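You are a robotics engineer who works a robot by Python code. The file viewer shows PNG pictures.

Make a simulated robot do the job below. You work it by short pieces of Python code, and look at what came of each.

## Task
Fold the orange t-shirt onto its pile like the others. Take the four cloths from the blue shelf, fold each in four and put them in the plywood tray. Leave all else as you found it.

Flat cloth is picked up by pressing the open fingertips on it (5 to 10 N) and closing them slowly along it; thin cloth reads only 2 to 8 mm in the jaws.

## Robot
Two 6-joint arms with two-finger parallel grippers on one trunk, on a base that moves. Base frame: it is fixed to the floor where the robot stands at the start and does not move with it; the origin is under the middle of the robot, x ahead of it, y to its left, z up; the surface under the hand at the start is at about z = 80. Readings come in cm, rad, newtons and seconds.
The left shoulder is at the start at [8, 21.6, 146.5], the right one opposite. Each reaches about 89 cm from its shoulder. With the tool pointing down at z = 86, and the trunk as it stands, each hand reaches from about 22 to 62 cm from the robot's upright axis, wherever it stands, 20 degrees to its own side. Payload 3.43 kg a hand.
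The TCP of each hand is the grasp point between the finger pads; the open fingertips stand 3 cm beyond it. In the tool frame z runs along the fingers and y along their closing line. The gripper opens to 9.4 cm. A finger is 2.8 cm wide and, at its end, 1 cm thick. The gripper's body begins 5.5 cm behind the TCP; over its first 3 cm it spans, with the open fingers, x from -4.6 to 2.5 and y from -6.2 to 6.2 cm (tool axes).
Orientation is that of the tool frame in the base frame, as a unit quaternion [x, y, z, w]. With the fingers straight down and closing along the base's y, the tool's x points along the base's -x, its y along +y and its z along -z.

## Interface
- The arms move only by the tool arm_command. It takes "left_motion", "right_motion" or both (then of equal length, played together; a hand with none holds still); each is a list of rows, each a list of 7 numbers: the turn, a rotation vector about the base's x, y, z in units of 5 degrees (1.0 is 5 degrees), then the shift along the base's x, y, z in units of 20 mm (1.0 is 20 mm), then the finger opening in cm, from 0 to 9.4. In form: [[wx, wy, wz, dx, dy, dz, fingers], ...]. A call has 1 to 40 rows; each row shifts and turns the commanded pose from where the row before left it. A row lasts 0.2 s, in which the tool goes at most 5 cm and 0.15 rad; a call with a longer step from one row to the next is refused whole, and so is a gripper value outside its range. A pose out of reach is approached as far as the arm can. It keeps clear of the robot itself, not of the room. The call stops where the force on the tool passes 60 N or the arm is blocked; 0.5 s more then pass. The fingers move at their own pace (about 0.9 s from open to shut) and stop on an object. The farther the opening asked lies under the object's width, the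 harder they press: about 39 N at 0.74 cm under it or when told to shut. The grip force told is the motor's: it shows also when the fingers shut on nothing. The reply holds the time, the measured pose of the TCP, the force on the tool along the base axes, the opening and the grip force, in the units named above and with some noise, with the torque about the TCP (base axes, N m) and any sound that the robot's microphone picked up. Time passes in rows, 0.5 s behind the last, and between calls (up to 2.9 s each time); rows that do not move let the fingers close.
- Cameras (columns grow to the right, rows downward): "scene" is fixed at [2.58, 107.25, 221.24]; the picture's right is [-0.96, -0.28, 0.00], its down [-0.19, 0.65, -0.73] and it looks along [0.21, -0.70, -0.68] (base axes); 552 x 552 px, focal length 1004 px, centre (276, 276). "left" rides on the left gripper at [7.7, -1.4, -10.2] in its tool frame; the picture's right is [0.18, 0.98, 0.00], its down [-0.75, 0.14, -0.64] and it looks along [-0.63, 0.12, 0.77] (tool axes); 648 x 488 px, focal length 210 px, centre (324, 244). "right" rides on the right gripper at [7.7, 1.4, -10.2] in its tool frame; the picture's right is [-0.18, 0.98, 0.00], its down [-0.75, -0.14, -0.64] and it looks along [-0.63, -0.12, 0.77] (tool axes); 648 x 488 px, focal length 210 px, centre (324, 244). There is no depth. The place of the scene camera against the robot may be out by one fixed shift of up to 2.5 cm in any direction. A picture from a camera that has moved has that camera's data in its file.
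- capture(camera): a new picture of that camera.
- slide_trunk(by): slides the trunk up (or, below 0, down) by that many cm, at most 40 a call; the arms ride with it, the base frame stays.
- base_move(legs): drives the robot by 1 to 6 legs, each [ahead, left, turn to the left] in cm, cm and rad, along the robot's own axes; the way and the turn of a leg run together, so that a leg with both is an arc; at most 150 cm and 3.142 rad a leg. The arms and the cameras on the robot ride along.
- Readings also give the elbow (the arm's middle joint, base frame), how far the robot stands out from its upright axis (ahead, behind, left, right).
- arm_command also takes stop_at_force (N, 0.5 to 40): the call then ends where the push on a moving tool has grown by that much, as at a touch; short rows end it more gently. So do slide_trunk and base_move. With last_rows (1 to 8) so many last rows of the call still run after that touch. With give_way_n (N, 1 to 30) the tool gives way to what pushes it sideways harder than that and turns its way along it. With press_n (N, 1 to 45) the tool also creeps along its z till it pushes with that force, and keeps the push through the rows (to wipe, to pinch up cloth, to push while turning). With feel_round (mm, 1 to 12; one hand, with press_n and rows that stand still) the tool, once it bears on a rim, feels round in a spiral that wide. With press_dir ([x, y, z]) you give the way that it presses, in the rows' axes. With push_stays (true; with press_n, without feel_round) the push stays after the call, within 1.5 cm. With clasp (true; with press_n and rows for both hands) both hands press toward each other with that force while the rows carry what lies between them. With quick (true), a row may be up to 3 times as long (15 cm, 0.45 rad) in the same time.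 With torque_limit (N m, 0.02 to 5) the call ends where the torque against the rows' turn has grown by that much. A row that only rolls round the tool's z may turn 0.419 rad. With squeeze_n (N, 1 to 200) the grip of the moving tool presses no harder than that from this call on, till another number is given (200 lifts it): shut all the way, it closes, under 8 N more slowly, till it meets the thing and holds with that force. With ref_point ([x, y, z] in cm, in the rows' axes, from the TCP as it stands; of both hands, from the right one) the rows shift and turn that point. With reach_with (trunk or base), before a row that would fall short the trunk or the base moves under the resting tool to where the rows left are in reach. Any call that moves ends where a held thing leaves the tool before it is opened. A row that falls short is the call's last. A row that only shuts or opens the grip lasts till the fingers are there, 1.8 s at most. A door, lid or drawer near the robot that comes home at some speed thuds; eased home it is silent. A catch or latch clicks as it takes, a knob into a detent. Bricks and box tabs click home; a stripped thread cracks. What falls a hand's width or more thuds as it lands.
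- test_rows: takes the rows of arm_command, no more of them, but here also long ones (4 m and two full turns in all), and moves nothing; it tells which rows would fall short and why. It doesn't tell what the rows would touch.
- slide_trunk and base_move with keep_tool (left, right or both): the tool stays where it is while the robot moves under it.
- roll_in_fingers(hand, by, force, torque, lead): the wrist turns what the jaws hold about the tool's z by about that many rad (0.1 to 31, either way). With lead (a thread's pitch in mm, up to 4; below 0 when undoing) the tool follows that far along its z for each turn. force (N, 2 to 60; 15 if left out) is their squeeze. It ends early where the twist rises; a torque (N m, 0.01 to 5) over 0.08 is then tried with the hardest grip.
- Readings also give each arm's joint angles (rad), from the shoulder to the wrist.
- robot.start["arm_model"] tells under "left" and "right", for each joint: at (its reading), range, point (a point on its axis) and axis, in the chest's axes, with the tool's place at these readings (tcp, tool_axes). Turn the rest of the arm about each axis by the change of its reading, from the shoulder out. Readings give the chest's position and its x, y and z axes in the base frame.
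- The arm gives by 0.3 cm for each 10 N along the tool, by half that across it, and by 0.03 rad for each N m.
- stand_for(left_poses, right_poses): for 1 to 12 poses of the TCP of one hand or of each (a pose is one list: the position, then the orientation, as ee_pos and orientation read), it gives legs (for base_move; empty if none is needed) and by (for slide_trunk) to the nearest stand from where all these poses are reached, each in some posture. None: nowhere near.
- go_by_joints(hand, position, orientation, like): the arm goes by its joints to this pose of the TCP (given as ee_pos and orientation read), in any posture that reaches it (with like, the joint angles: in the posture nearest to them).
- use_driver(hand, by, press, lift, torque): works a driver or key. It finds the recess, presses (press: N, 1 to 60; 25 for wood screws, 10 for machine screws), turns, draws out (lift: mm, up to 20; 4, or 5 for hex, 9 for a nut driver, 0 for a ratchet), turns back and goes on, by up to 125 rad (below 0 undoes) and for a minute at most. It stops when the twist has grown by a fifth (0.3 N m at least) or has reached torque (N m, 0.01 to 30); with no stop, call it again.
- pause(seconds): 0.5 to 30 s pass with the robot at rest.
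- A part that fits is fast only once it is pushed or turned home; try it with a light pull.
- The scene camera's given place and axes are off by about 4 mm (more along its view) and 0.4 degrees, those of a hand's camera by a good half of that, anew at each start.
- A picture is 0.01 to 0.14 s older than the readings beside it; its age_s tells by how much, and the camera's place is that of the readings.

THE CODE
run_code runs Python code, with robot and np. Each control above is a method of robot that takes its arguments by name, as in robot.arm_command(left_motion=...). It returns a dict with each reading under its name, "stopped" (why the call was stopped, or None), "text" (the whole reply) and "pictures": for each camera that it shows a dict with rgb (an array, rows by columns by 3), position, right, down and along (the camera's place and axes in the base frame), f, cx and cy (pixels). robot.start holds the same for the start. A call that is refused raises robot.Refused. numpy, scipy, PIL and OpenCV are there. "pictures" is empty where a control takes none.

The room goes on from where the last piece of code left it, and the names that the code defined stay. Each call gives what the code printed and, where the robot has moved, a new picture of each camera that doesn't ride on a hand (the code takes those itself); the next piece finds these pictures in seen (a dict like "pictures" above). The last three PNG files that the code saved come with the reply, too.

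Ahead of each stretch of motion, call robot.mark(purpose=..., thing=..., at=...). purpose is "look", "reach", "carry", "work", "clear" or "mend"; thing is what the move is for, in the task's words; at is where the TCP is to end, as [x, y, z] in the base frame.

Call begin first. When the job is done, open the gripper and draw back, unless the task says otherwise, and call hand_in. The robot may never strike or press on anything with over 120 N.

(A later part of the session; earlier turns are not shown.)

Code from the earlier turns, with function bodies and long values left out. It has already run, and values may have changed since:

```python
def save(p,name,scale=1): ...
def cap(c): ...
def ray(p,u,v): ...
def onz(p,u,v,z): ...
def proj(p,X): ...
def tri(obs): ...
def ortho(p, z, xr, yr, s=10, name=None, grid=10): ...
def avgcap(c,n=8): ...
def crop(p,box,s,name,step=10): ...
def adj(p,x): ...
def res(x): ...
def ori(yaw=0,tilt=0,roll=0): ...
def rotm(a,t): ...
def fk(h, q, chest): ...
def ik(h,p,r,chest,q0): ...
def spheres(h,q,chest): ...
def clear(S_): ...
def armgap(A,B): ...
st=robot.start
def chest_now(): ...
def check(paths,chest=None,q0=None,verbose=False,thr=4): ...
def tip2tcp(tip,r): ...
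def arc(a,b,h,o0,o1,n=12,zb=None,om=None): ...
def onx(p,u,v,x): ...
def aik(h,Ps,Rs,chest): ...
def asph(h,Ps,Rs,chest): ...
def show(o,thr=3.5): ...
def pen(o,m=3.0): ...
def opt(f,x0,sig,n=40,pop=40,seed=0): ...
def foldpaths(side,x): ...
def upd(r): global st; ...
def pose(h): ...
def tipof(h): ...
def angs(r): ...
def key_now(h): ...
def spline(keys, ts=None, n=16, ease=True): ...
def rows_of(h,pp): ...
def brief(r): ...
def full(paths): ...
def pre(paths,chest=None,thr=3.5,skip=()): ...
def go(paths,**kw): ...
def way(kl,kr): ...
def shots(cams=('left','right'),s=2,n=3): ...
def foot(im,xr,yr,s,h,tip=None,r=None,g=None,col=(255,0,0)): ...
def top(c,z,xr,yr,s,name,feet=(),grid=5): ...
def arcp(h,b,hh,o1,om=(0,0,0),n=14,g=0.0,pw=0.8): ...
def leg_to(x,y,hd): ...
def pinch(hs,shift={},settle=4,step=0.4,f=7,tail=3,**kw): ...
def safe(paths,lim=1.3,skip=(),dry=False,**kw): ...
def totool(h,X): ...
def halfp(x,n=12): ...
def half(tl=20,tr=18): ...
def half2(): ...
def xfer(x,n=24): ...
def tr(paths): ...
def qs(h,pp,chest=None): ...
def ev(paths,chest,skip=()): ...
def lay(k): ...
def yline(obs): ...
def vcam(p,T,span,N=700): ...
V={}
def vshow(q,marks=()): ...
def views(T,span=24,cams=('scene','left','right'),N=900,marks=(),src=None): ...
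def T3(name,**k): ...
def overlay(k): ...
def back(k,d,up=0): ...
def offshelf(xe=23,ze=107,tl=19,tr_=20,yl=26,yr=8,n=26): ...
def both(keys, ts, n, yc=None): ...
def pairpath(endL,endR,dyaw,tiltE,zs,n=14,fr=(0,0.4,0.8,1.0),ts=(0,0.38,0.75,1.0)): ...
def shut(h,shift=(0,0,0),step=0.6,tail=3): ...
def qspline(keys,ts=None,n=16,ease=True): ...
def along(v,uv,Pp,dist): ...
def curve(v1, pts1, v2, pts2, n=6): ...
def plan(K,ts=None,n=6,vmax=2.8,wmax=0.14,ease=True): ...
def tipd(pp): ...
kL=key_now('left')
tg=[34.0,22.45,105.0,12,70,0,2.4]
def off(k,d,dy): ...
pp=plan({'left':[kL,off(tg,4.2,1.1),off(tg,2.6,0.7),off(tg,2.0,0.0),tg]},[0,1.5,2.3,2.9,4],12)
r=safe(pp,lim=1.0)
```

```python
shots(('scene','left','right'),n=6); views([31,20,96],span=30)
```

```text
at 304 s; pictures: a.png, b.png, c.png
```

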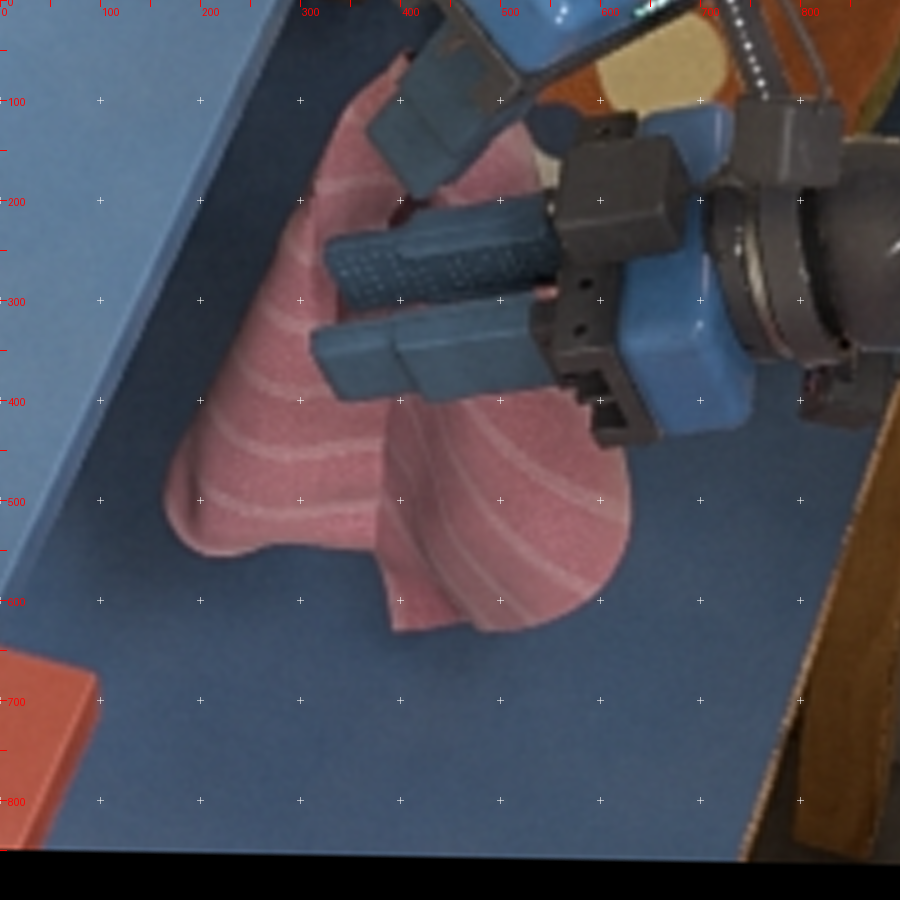

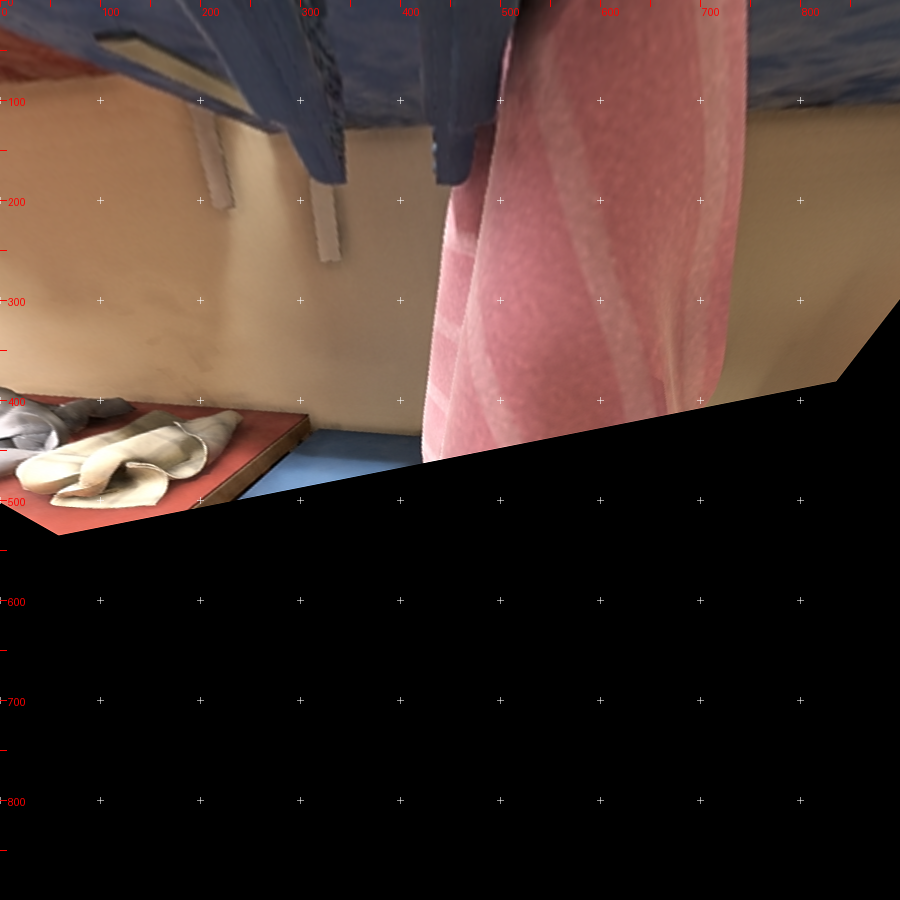

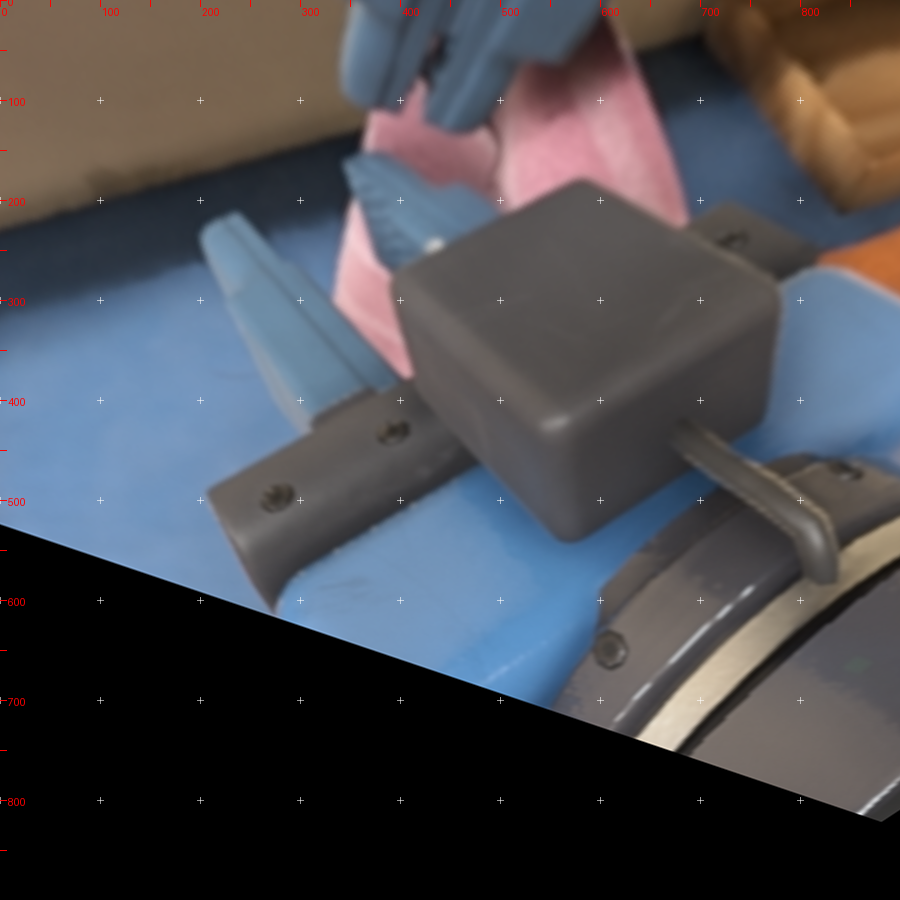

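```python
kL=key_now('left')
pp=plan({'left':[kL,[30,24.5,104,6,62,0,3],[25,28,97,-12,43,0,3.2]]},[0,1,2.4],10)
robot.mark(purpose='mend',thing='pink cloth',at=[23,28.4,99])
r=safe(pp,lim=1.0)
if r: shots(('scene','left','right'),n=2); shots(('scene','left','right'),n=5); views([31,19,95],span=30)
```

```text
{'r:in:joint': (3.4, 0, 'j1')}
   left rows 10 max step 1.83 0.095
t 306.8 stopped: None chest [-12.03  12.03 150.11  -0.  ]
  left tip [25.06 28.   96.99] ang [-11.7  42.7  -0.4] F [0.4, 1.0, 0.6] gap 3.0 grip 0.1
  right tip [ 32.    20.02 110.99] ang [-32.2  21.1  18.1] F [-0.3, -0.9, -2.6] gap 0.18 grip 27.2
  >> left joints allow a turn about the tool's z of: [2.967, -2.967]
at 307 s; pictures: scene, a.png, b.png, c.png
```

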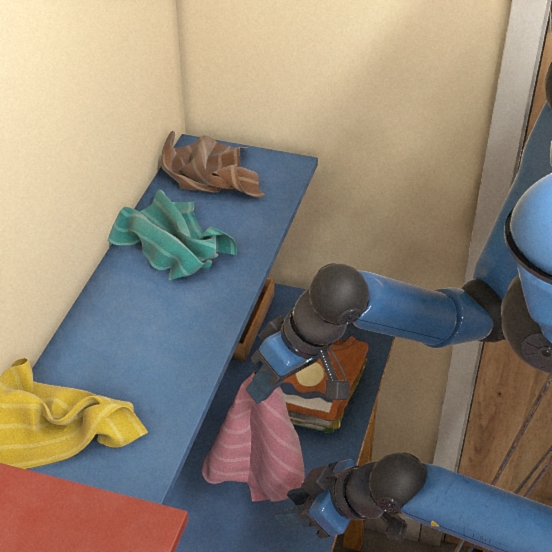

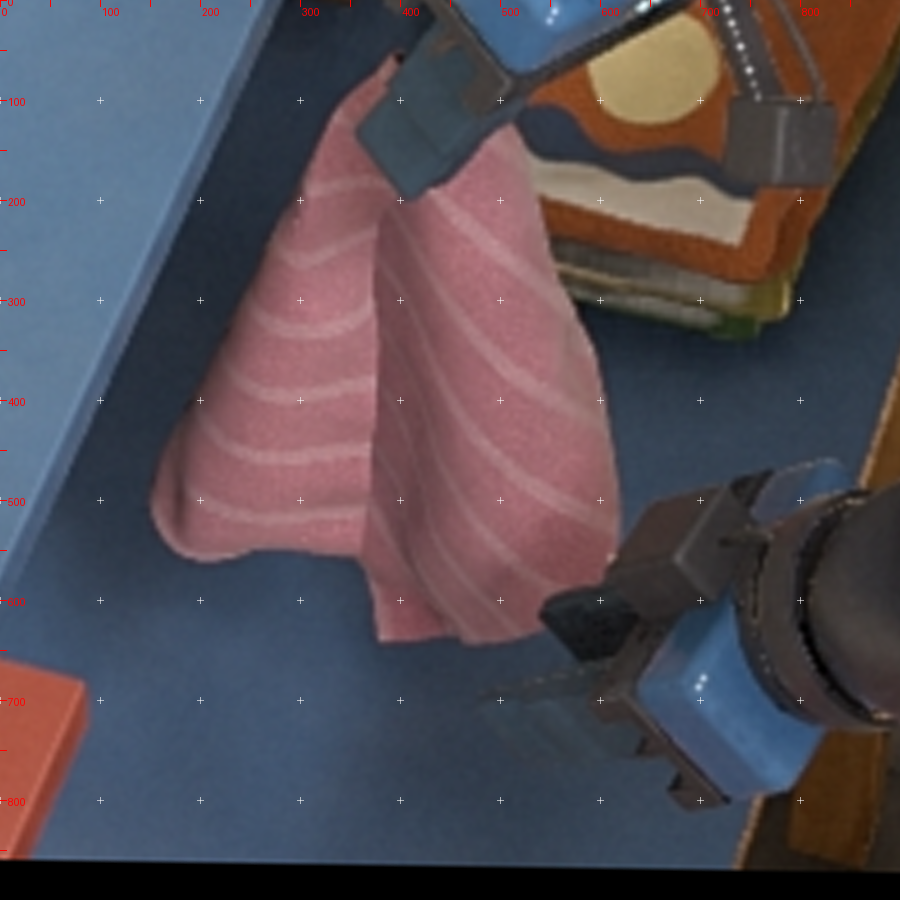

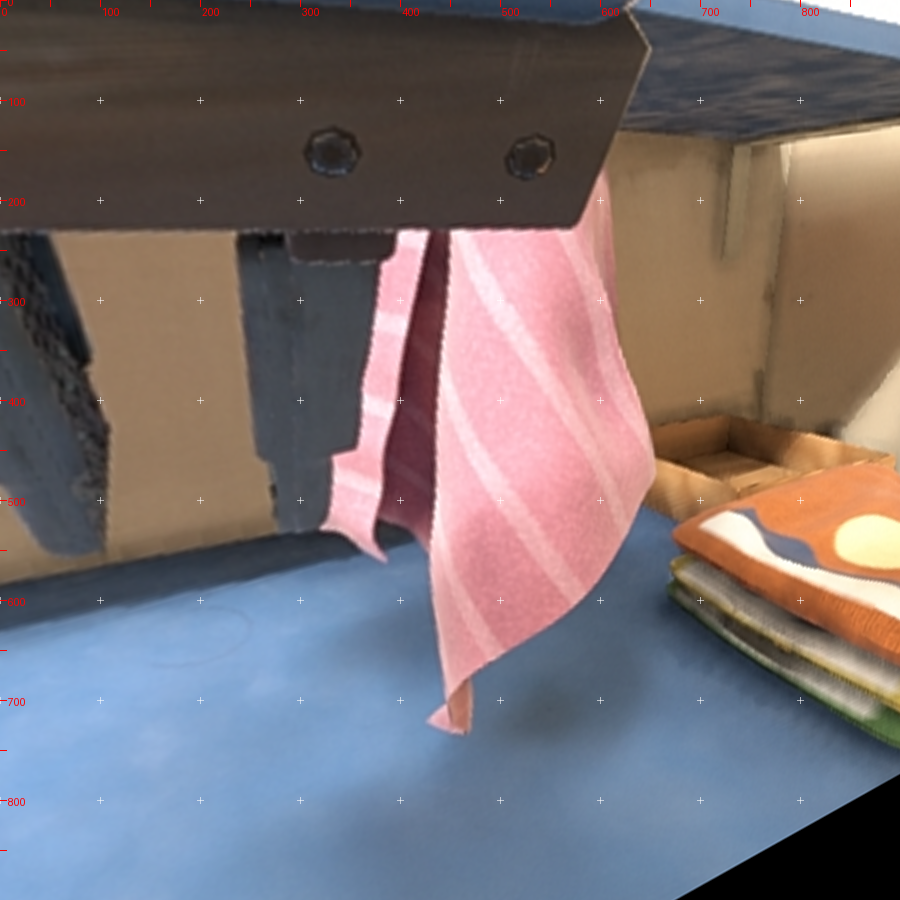

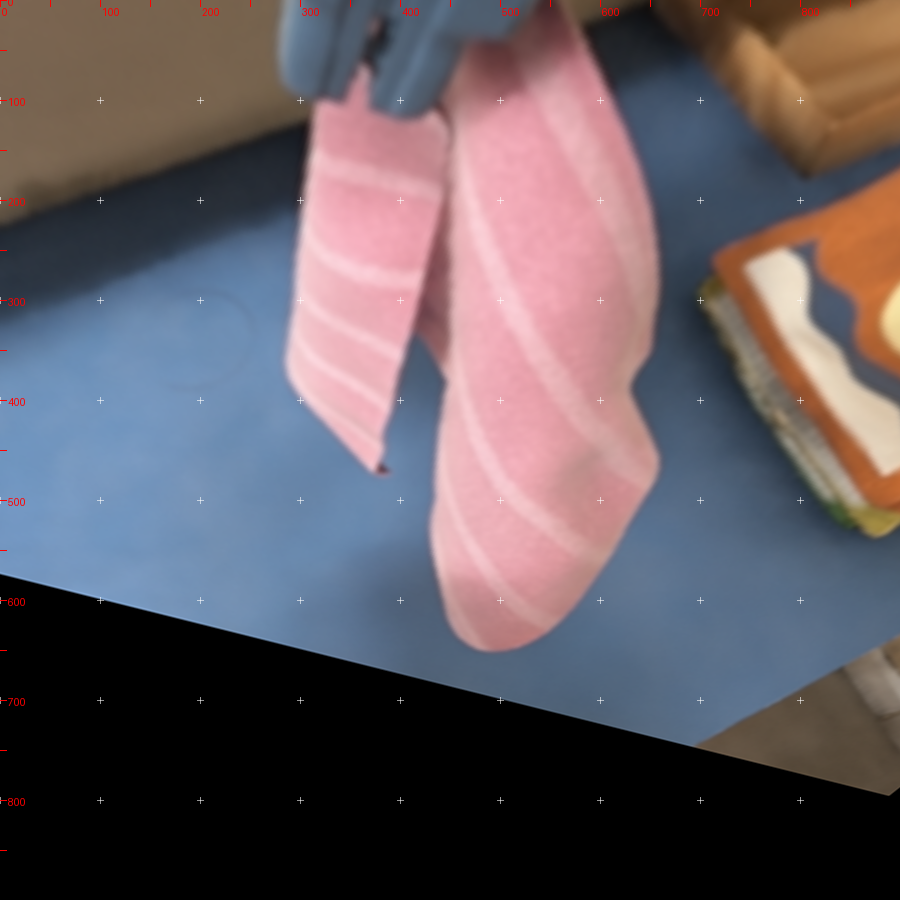

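```python
D0=T3('D',s=(362,553),l=(386,561),r=(378,472))
views(D0+[0.5,0,1.5],span=13)
```

```text
D [33.4  20.74 90.33] [[5.3, 1.6], [-8.1, 1.2], [5.3, -5.1]]
at 307 s; pictures: a.png, b.png, c.png
```

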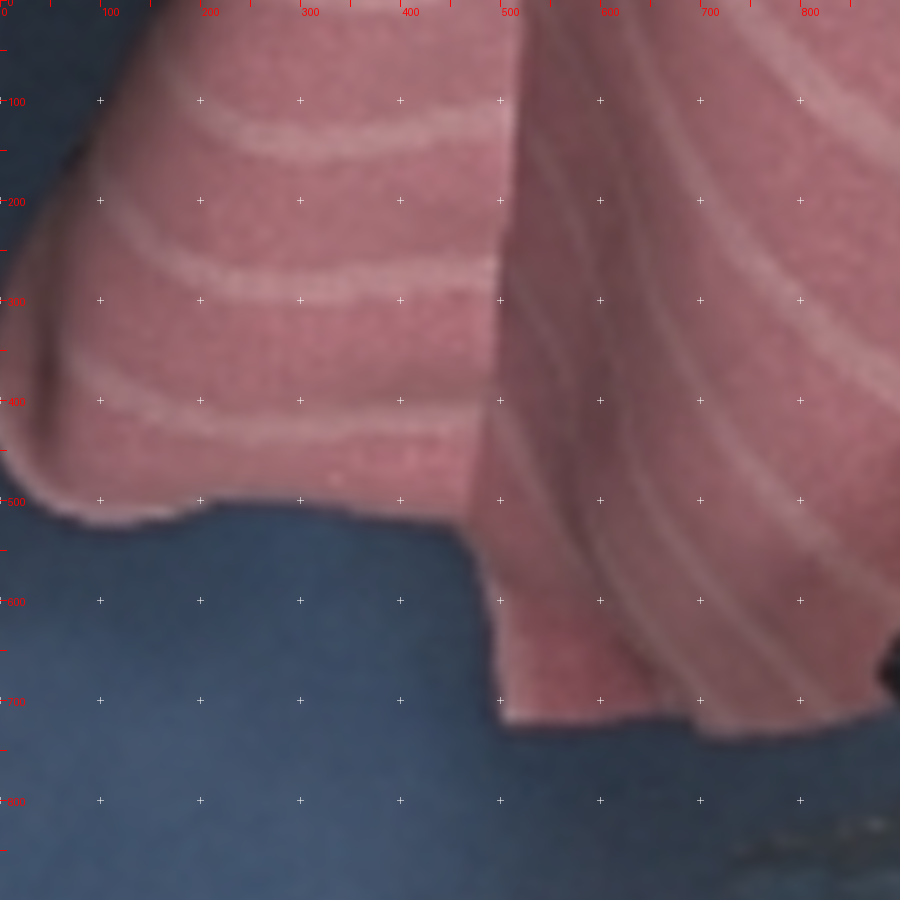

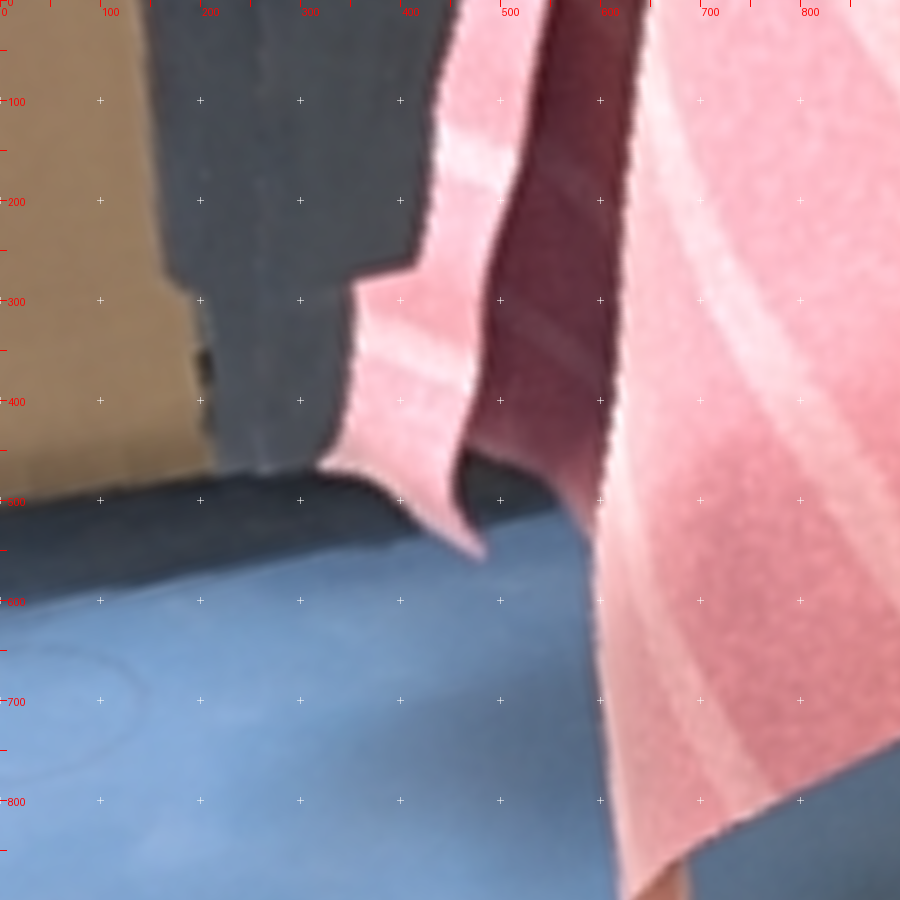

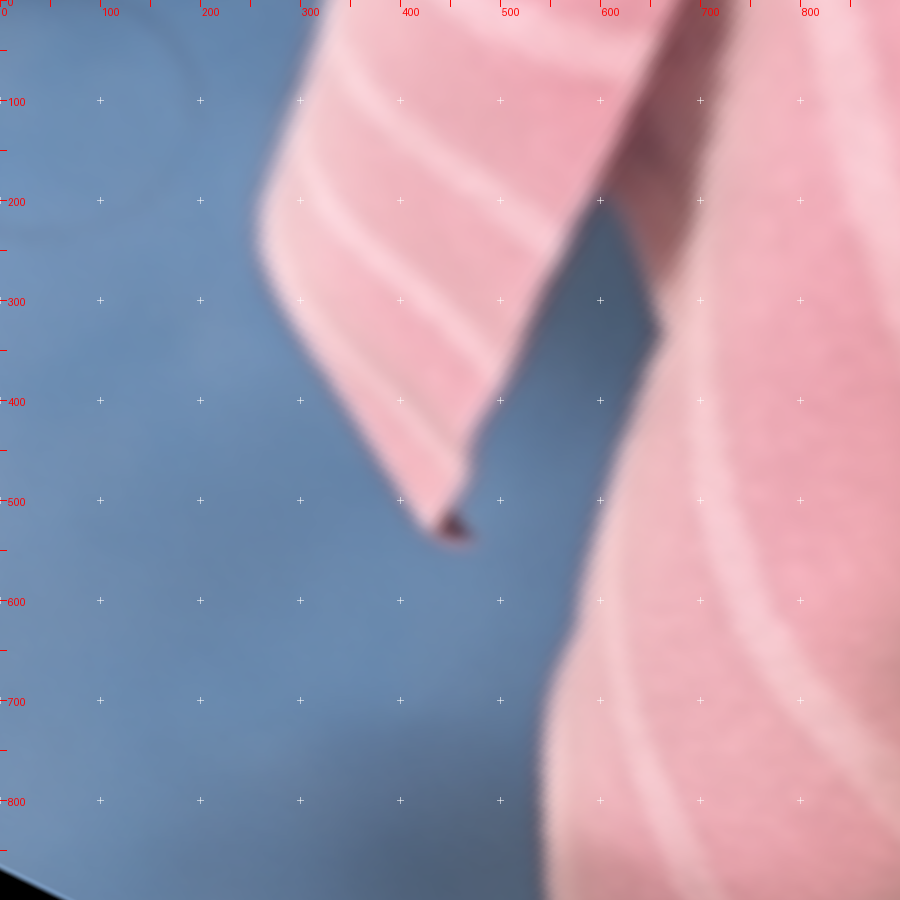

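```python
T3('D',l=(485,560),r=(472,540)); T3('D',l=(485,560),s=(462,524))
T3('e1',s=(485,418),l=(472,378),r=(462,455)); T3('e2',s=(498,272),l=(518,170),r=(497,365)); T3('e3',s=(516,115),r=(550,240))
print('bottom'); curve(V['l'],[(485,560),(420,520),(380,480),(320,465)],V['s'],[(462,524),(350,510),(230,498),(120,520),(50,505)],5)
print('next'); curve(V['l'],[(645,0),(620,300),(595,580),(620,880)],V['r'],[(735,0),(690,250),(620,450),(570,640),(540,750)],5)
```

```text
D [33.02 20.58 90.44] [[-2.6, -0.2], [2.5, 0.5]]
D [33.76 20.42 89.97] [[-11.1, 8.2], [4.8, -13.2]]
e1 [33.28 20.74 93.05] [[6.0, -6.0], [-6.0, 5.6], [-1.4, -3.8]]
e2 [33.14 20.27 95.94] [[13.9, -3.7], [-14.4, 8.0], [4.0, -12.1]]
e3 [33.22 19.68 98.56] [[5.0, 7.8], [3.0, -10.9]]
bottom
   [485. 560.] [462. 524.] [33.76 20.42 89.97] 27.8
   [444. 534.] [462. 524.] [33.59 21.02 90.63] 10.0
   [405. 505.] [446. 522.] [33.69 21.52 91.17] 0.4
   [367. 477.] [383. 514.] [34.55 21.79 91.32] 0.0
   [320. 465.] [231. 498.] [36.9  21.8  90.65] 0.4
next
   [645.   0.] [619. 456.] [30.21 19.74 98.61] 0.2
   [627. 220.] [589. 570.] [29.97 20.   96.08] 0.0
   [608. 440.] [558. 684.] [29.53 20.37 93.49] 0.0
   [602. 660.] [611. 484.] [34.7  17.81 87.5 ] 0.1
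   [620. 880.] [690. 251.] [45.54 11.89 75.03] 8.0
at 307 s; pictures: none, as the robot has not moved
```

```python
kL=key_now('left')
tg=[35.2,21.15,91.0,-22,58,0,3.6]
pp=plan({'left':[kL,off(tg,6,0.6),off(tg,2.8,0.15),tg]},[0,1.6,2.6,3.6],11)
robot.mark(purpose='reach',thing='pink cloth',at=[32.8,22.1,92.6])
r=safe(pp,lim=1.0)
if r: shots(('scene','left','right'),n=2); shots(('scene','left','right'),n=3); views([34,21,92],span=13)
```

```text
{'r:in:joint': (3.4, 0, 'j1')}
   left rows 11 max step 1.68 0.083
t 309.4 stopped: None chest [-12.02  12.04 150.11  -0.  ]
  left tip [35.23 21.12 91.03] ang [-22.2  57.8   0.4] F [-3.4, 0.4, 1.9] gap 3.39 grip 0.0
  right tip [ 32.01  20.03 110.99] ang [-32.2  21.1  18.1] F [-0.3, -0.9, -2.6] gap 0.18 grip 27.9
  >> left joints allow a turn about the tool's z of: [2.618, -3.491]
at 310 s; pictures: scene, a.png, b.png, c.png
```

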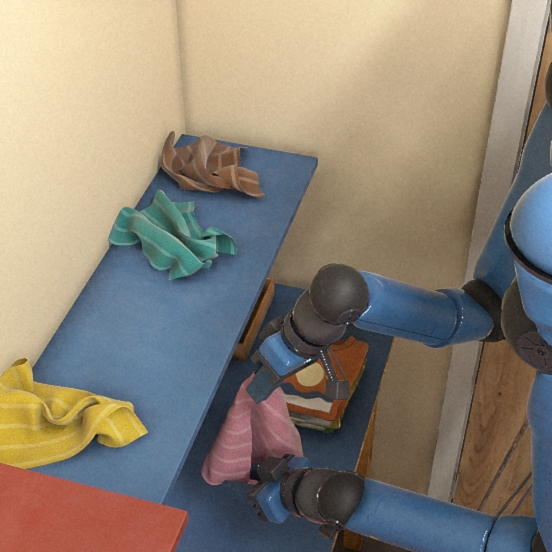

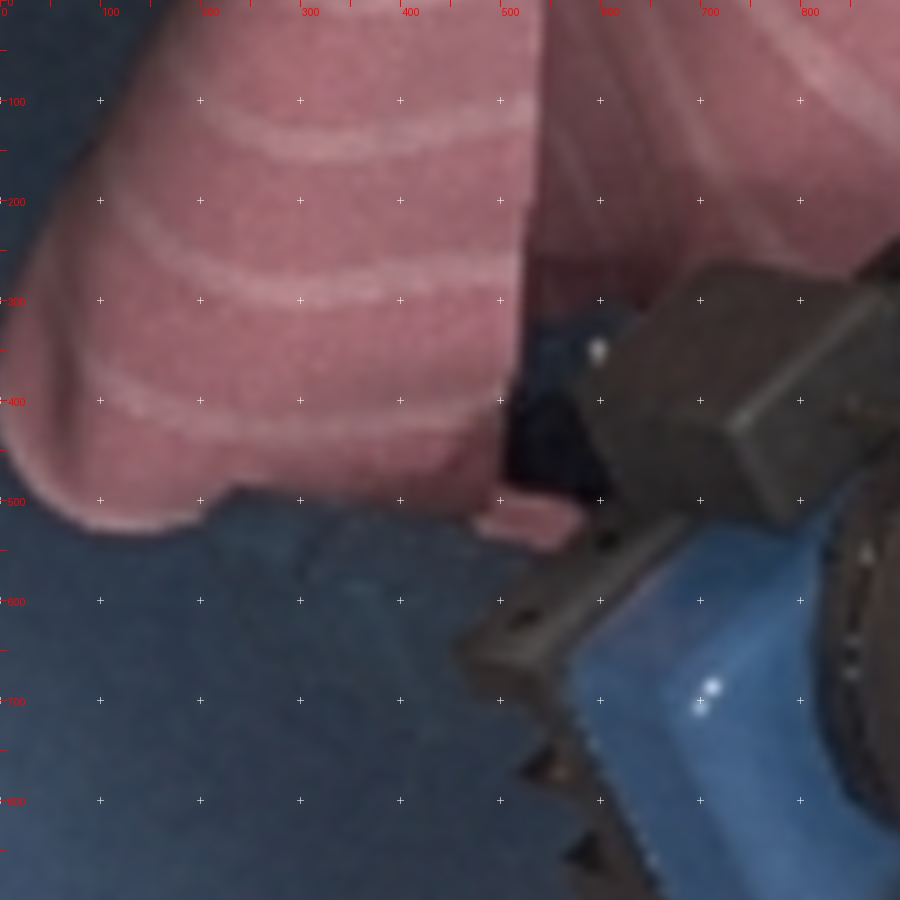

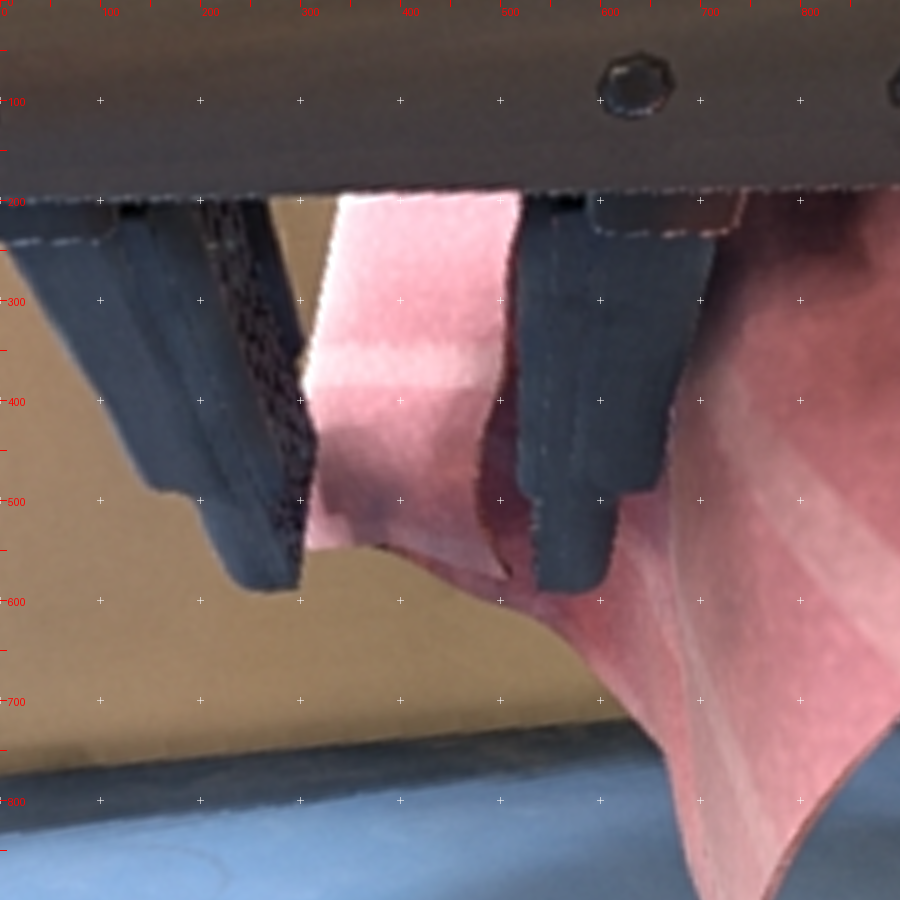

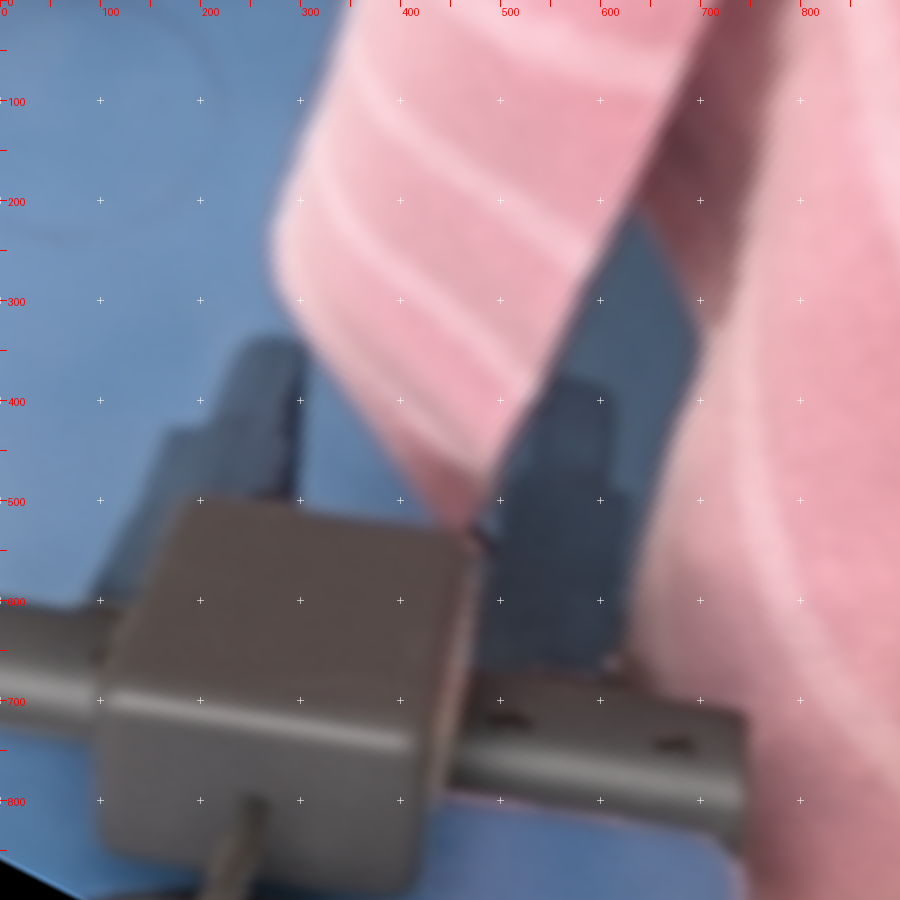

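```python
r=shut('left',(0.1,0,0),step=1.0,tail=3)
kL=key_now('left'); kR=key_now('right')
if st['left_finger_gap']>0.1:
    L=[kL,[32,27,101,-22,36,6,0],[31.5,22,109,-10,27,8,0],[32,18,111.3,0,28,3,0],[32,18,111.3,0,28,3,0],[32,18,111.3,0,28,3,0]]
    Rr=[kR,[30,11.5,106,-15,28,16,0],[28.5,9.5,99,5,40,8,0],[29,12.5,96,14,47,2,0],[28.6,12.2,96.3,15,48,1,3.0],[24.8,10.5,98,18,48,0,3.0]]
    pp=plan({'left':L,'right':Rr},[0,1.3,2.5,3.4,4.1,4.8],24); print(tipd(pp))
    robot.mark(purpose='mend',thing='pink cloth',at=[30.6,18,114])
    r=safe(pp,lim=1.0)
    if r: shots(('scene','left','right'),n=2); shots(('scene','left','right'),n=4); views([30,16,96],span=28)
```

```text
t 312.1 stopped: None chest [-12.03  12.04 150.11  -0.  ]
  left tip [35.28 21.15 91.01] ang [-21.6  58.2  -0.2] F [-3.3, 0.4, 1.9] gap 0.21 grip 25.3
  right tip [ 32.    20.03 110.99] ang [-32.2  21.1  18.1] F [-0.3, -0.9, -2.6] gap 0.18 grip 27.2
  >> left joints allow a turn about the tool's z of: [2.618, -3.491]
[20.3, 19.3, 18.4, 17.6, 17.0, 16.7, 16.6, 16.5, 16.3, 15.9, 15.6, 15.7, 16.1, 16.4, 16.3, 16.4, 16.5, 16.5, 16.5, 16.4, 16.4, 16.4, 16.5, 16.7, 16.9]
{'l:joint': (2.4, 16, 'j6'), 'r:in:joint': (2.5, 24, 'j1')}
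   left rows 24 max step 2.39 0.071
   right rows 24 max step 1.85 0.085
t 317.4 stopped: None chest [-12.04  12.02 150.11  -0.  ]
  left tip [ 31.91  17.94 111.51] ang [-0.7 27.9  3.2] F [-0.2, 1.8, -0.8] gap 0.21 grip 24.7
  right tip [24.79 10.44 98.02] ang [18.2 48.1 -0.4] F [3.1, -1.1, -2.6] gap 2.97 grip 0.1
  >> left joints allow a turn about the tool's z of: [3.316, -2.443]
  >> right joints allow a turn about the tool's z of: [2.269, -3.665]
at 321 s; pictures: scene, a.png, b.png, c.png
```

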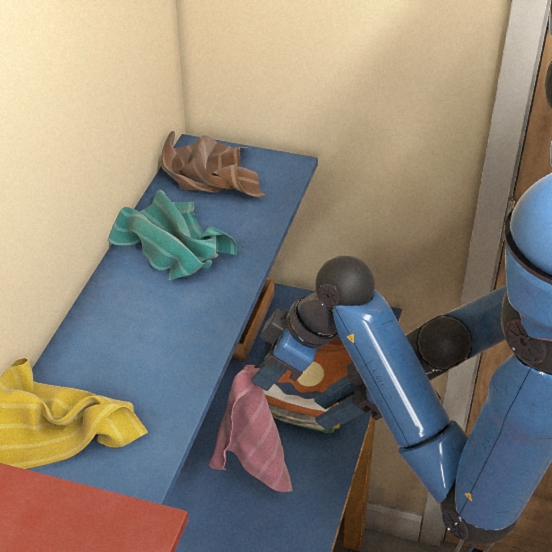

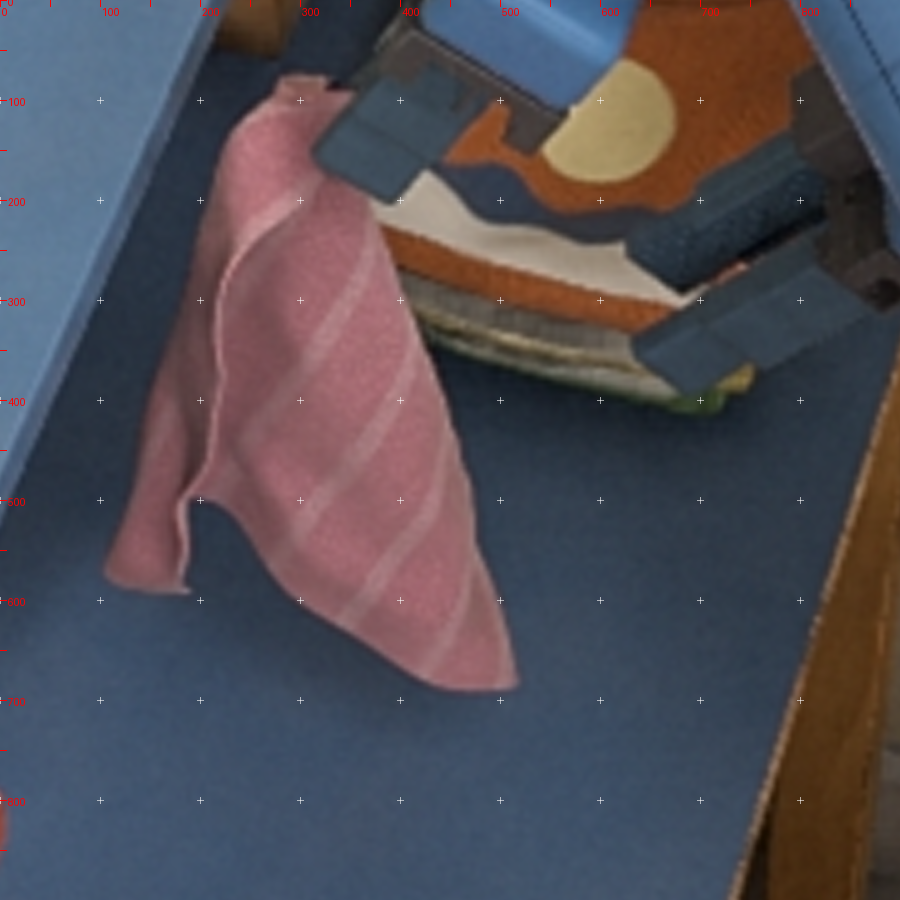

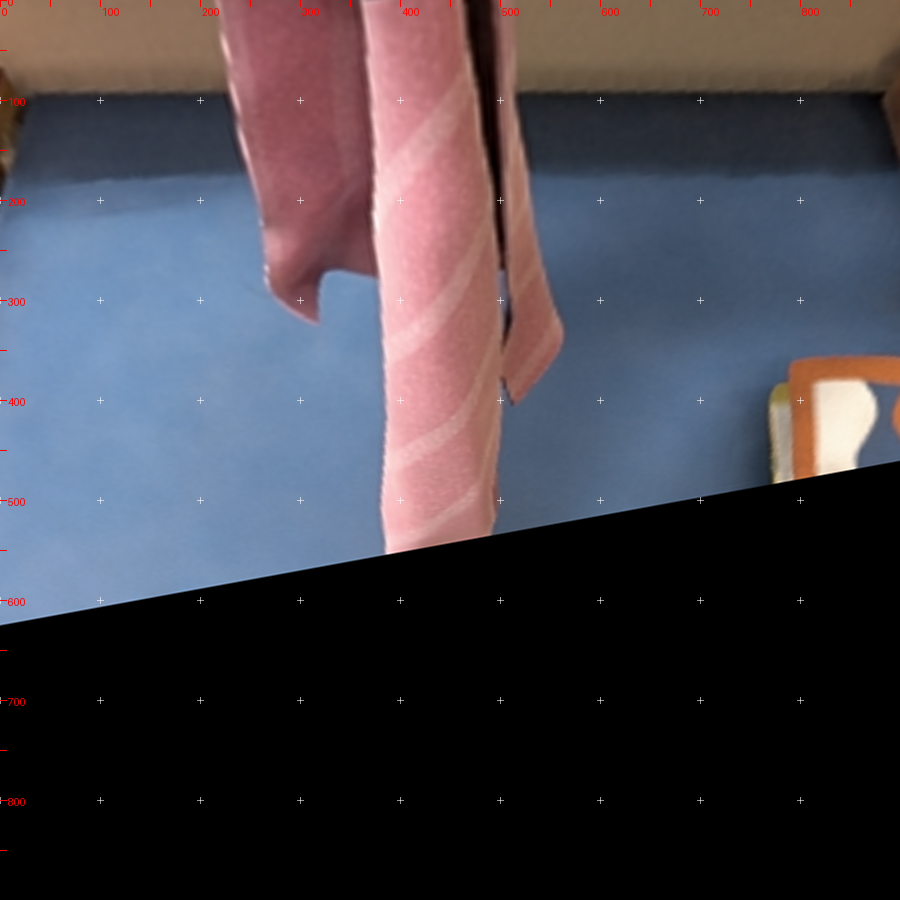

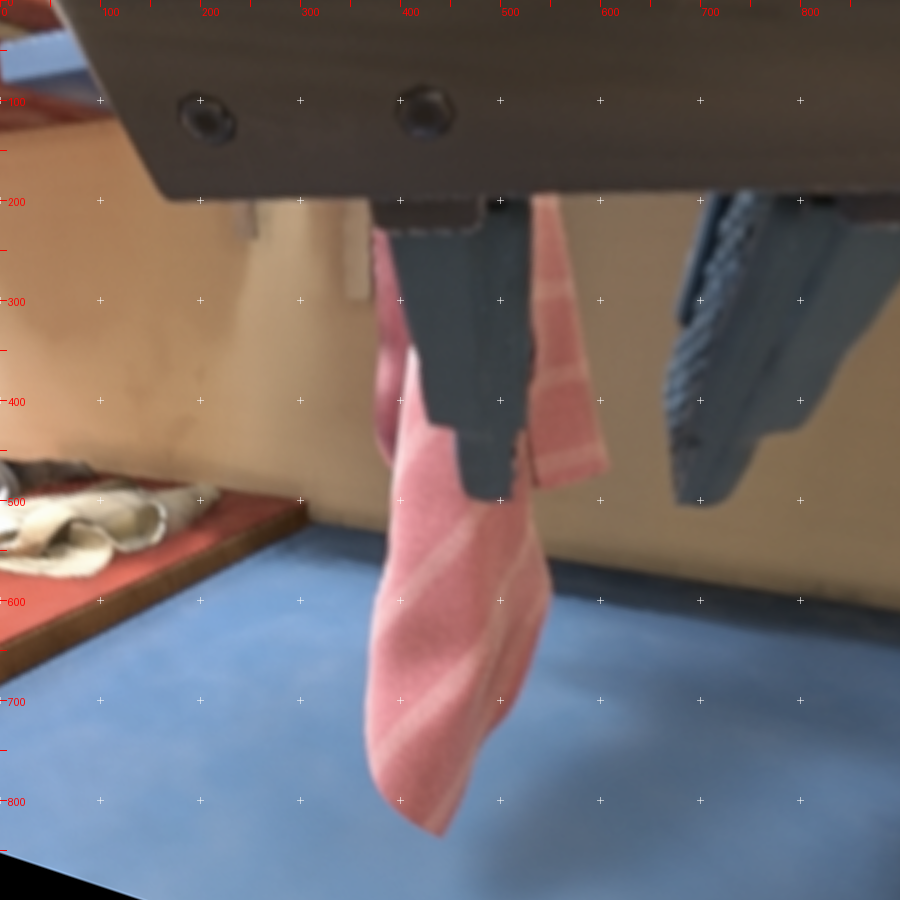

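```python
A0=T3('A',l=(512,403),r=(538,488))
print('hem'); curve(V['l'],[(497,50),(503,180),(508,290),(506,360),(512,403)],V['r'],[(533,200),(533,350),(530,430),(538,488)],5)
print('bottom'); curve(V['l'],[(512,403),(540,372),(563,340)],V['r'],[(538,488),(575,480),(608,467)],4)
T3('C',s=(515,685),r=(443,836))
views(A0+[0,0,1.5],span=13)
```

```text
A [32.56 13.89 94.34] [[-0.1, 0.0], [0.1, -0.0]]
hem
   [497.  50.] [533. 200.] [ 37.26  15.29 104.26] 35.8
   [501. 138.] [533. 200.] [ 34.86  14.88 103.86] 11.5
   [505. 227.] [533. 244.] [ 33.47  14.57 102.3 ] 0.2
   [507. 315.] [533. 346.] [32.96 14.32 99.03] 0.3
   [512. 403.] [538. 488.] [32.56 13.89 94.34] 0.2
bottom
   [512. 403.] [538. 488.] [32.56 13.89 94.34] 0.2
   [530. 383.] [562. 483.] [33.31 13.25 94.4 ] 0.2
   [547. 362.] [586. 476.] [34.08 12.64 94.52] 0.4
   [563. 340.] [607. 467.] [34.87 12.06 94.7 ] 0.2
C [27.99 15.47 83.58] [[-2.1, -3.4], [-3.2, 3.0]]
at 321 s; pictures: a.png, b.png, c.png
```

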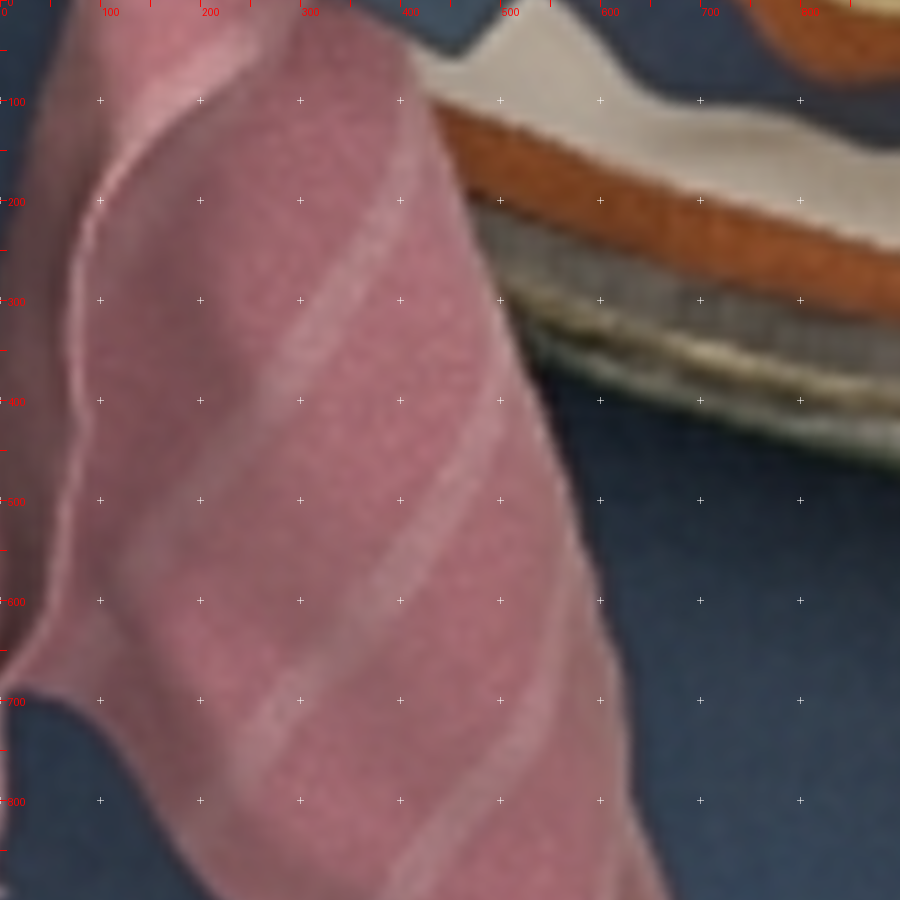

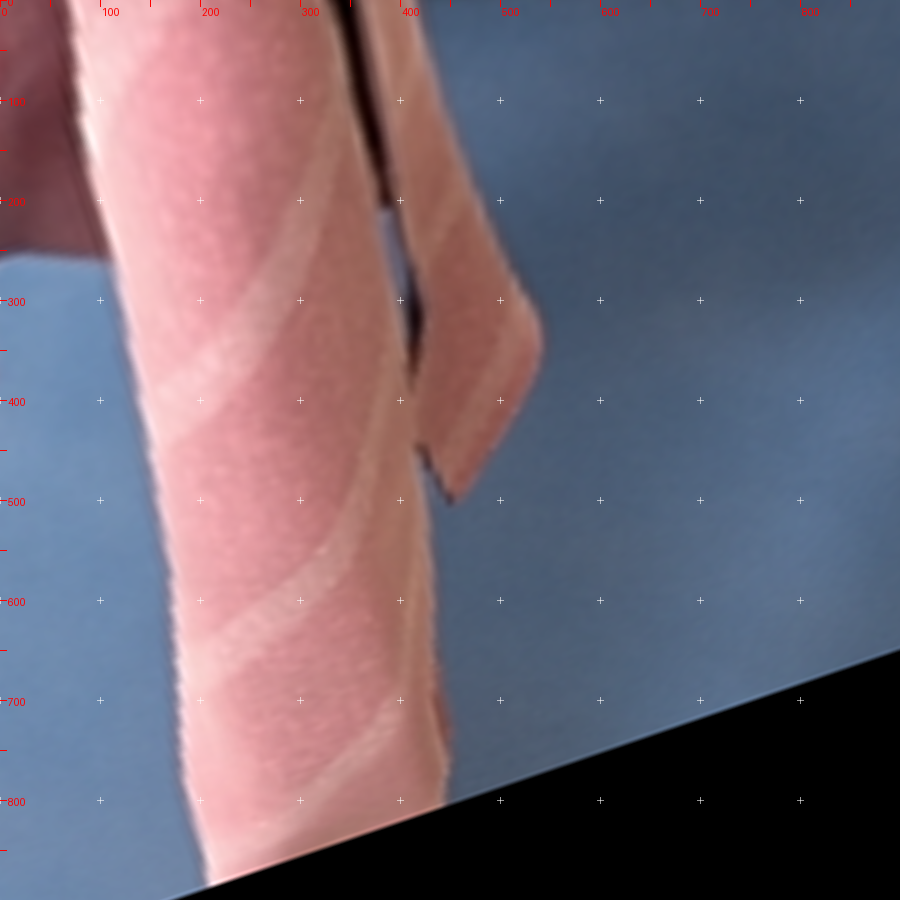

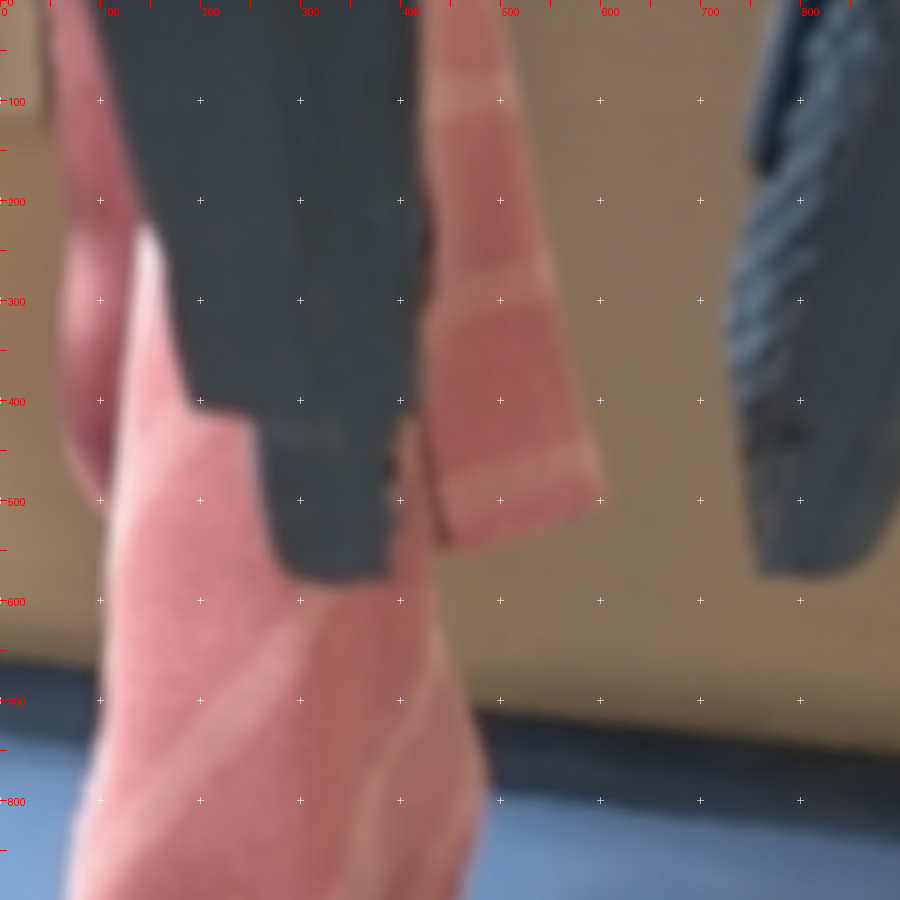

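```python
kL=key_now('left'); kR=key_now('right')
L=[kL,[32.3,18.5,107,2,22,2,0],[33,16,104,24,16,-3,0]]
Rr=[kR,[25.3,9.8,94,14,48,0,3.0],[26.3,9.8,91.5,8,48,0,3.0]]
pp=plan({'left':L,'right':Rr},[0,1,2.2],13)
robot.mark(purpose='mend',thing='pink cloth',at=[32.2,15.8,106.9])
r=safe(pp,lim=1.0)
if r: shots(('scene','left','right'),n=2); shots(('scene','left','right'),n=4); views([32,13,89],span=22)
```

```text
{'l:joint': (2.3, 0, 'j6'), 'l:shelf': (2.7, 13, 'body'), 'r:in:joint': (1.7, 13, 'j1')}
   left rows 13 max step 0.85 0.069
   right rows 13 max step 0.78 0.018
t 323.5 stopped: None chest [-12.01  12.01 150.11  -0.  ]
  left tip [ 33.08  16.03 103.82] ang [24.2 16.  -3.1] F [-0.9, 2.8, -0.4] gap 0.21 grip 24.8
  right tip [26.33  9.81 91.55] ang [ 7.9 48.2  0.2] F [1.5, -1.4, -1.3] gap 2.97 grip 0.1
  >> left joints allow a turn about the tool's z of: [3.84, -2.094]
  >> right joints allow a turn about the tool's z of: [1.92, -4.014]
at 324 s; pictures: scene, a.png, b.png, c.png
```

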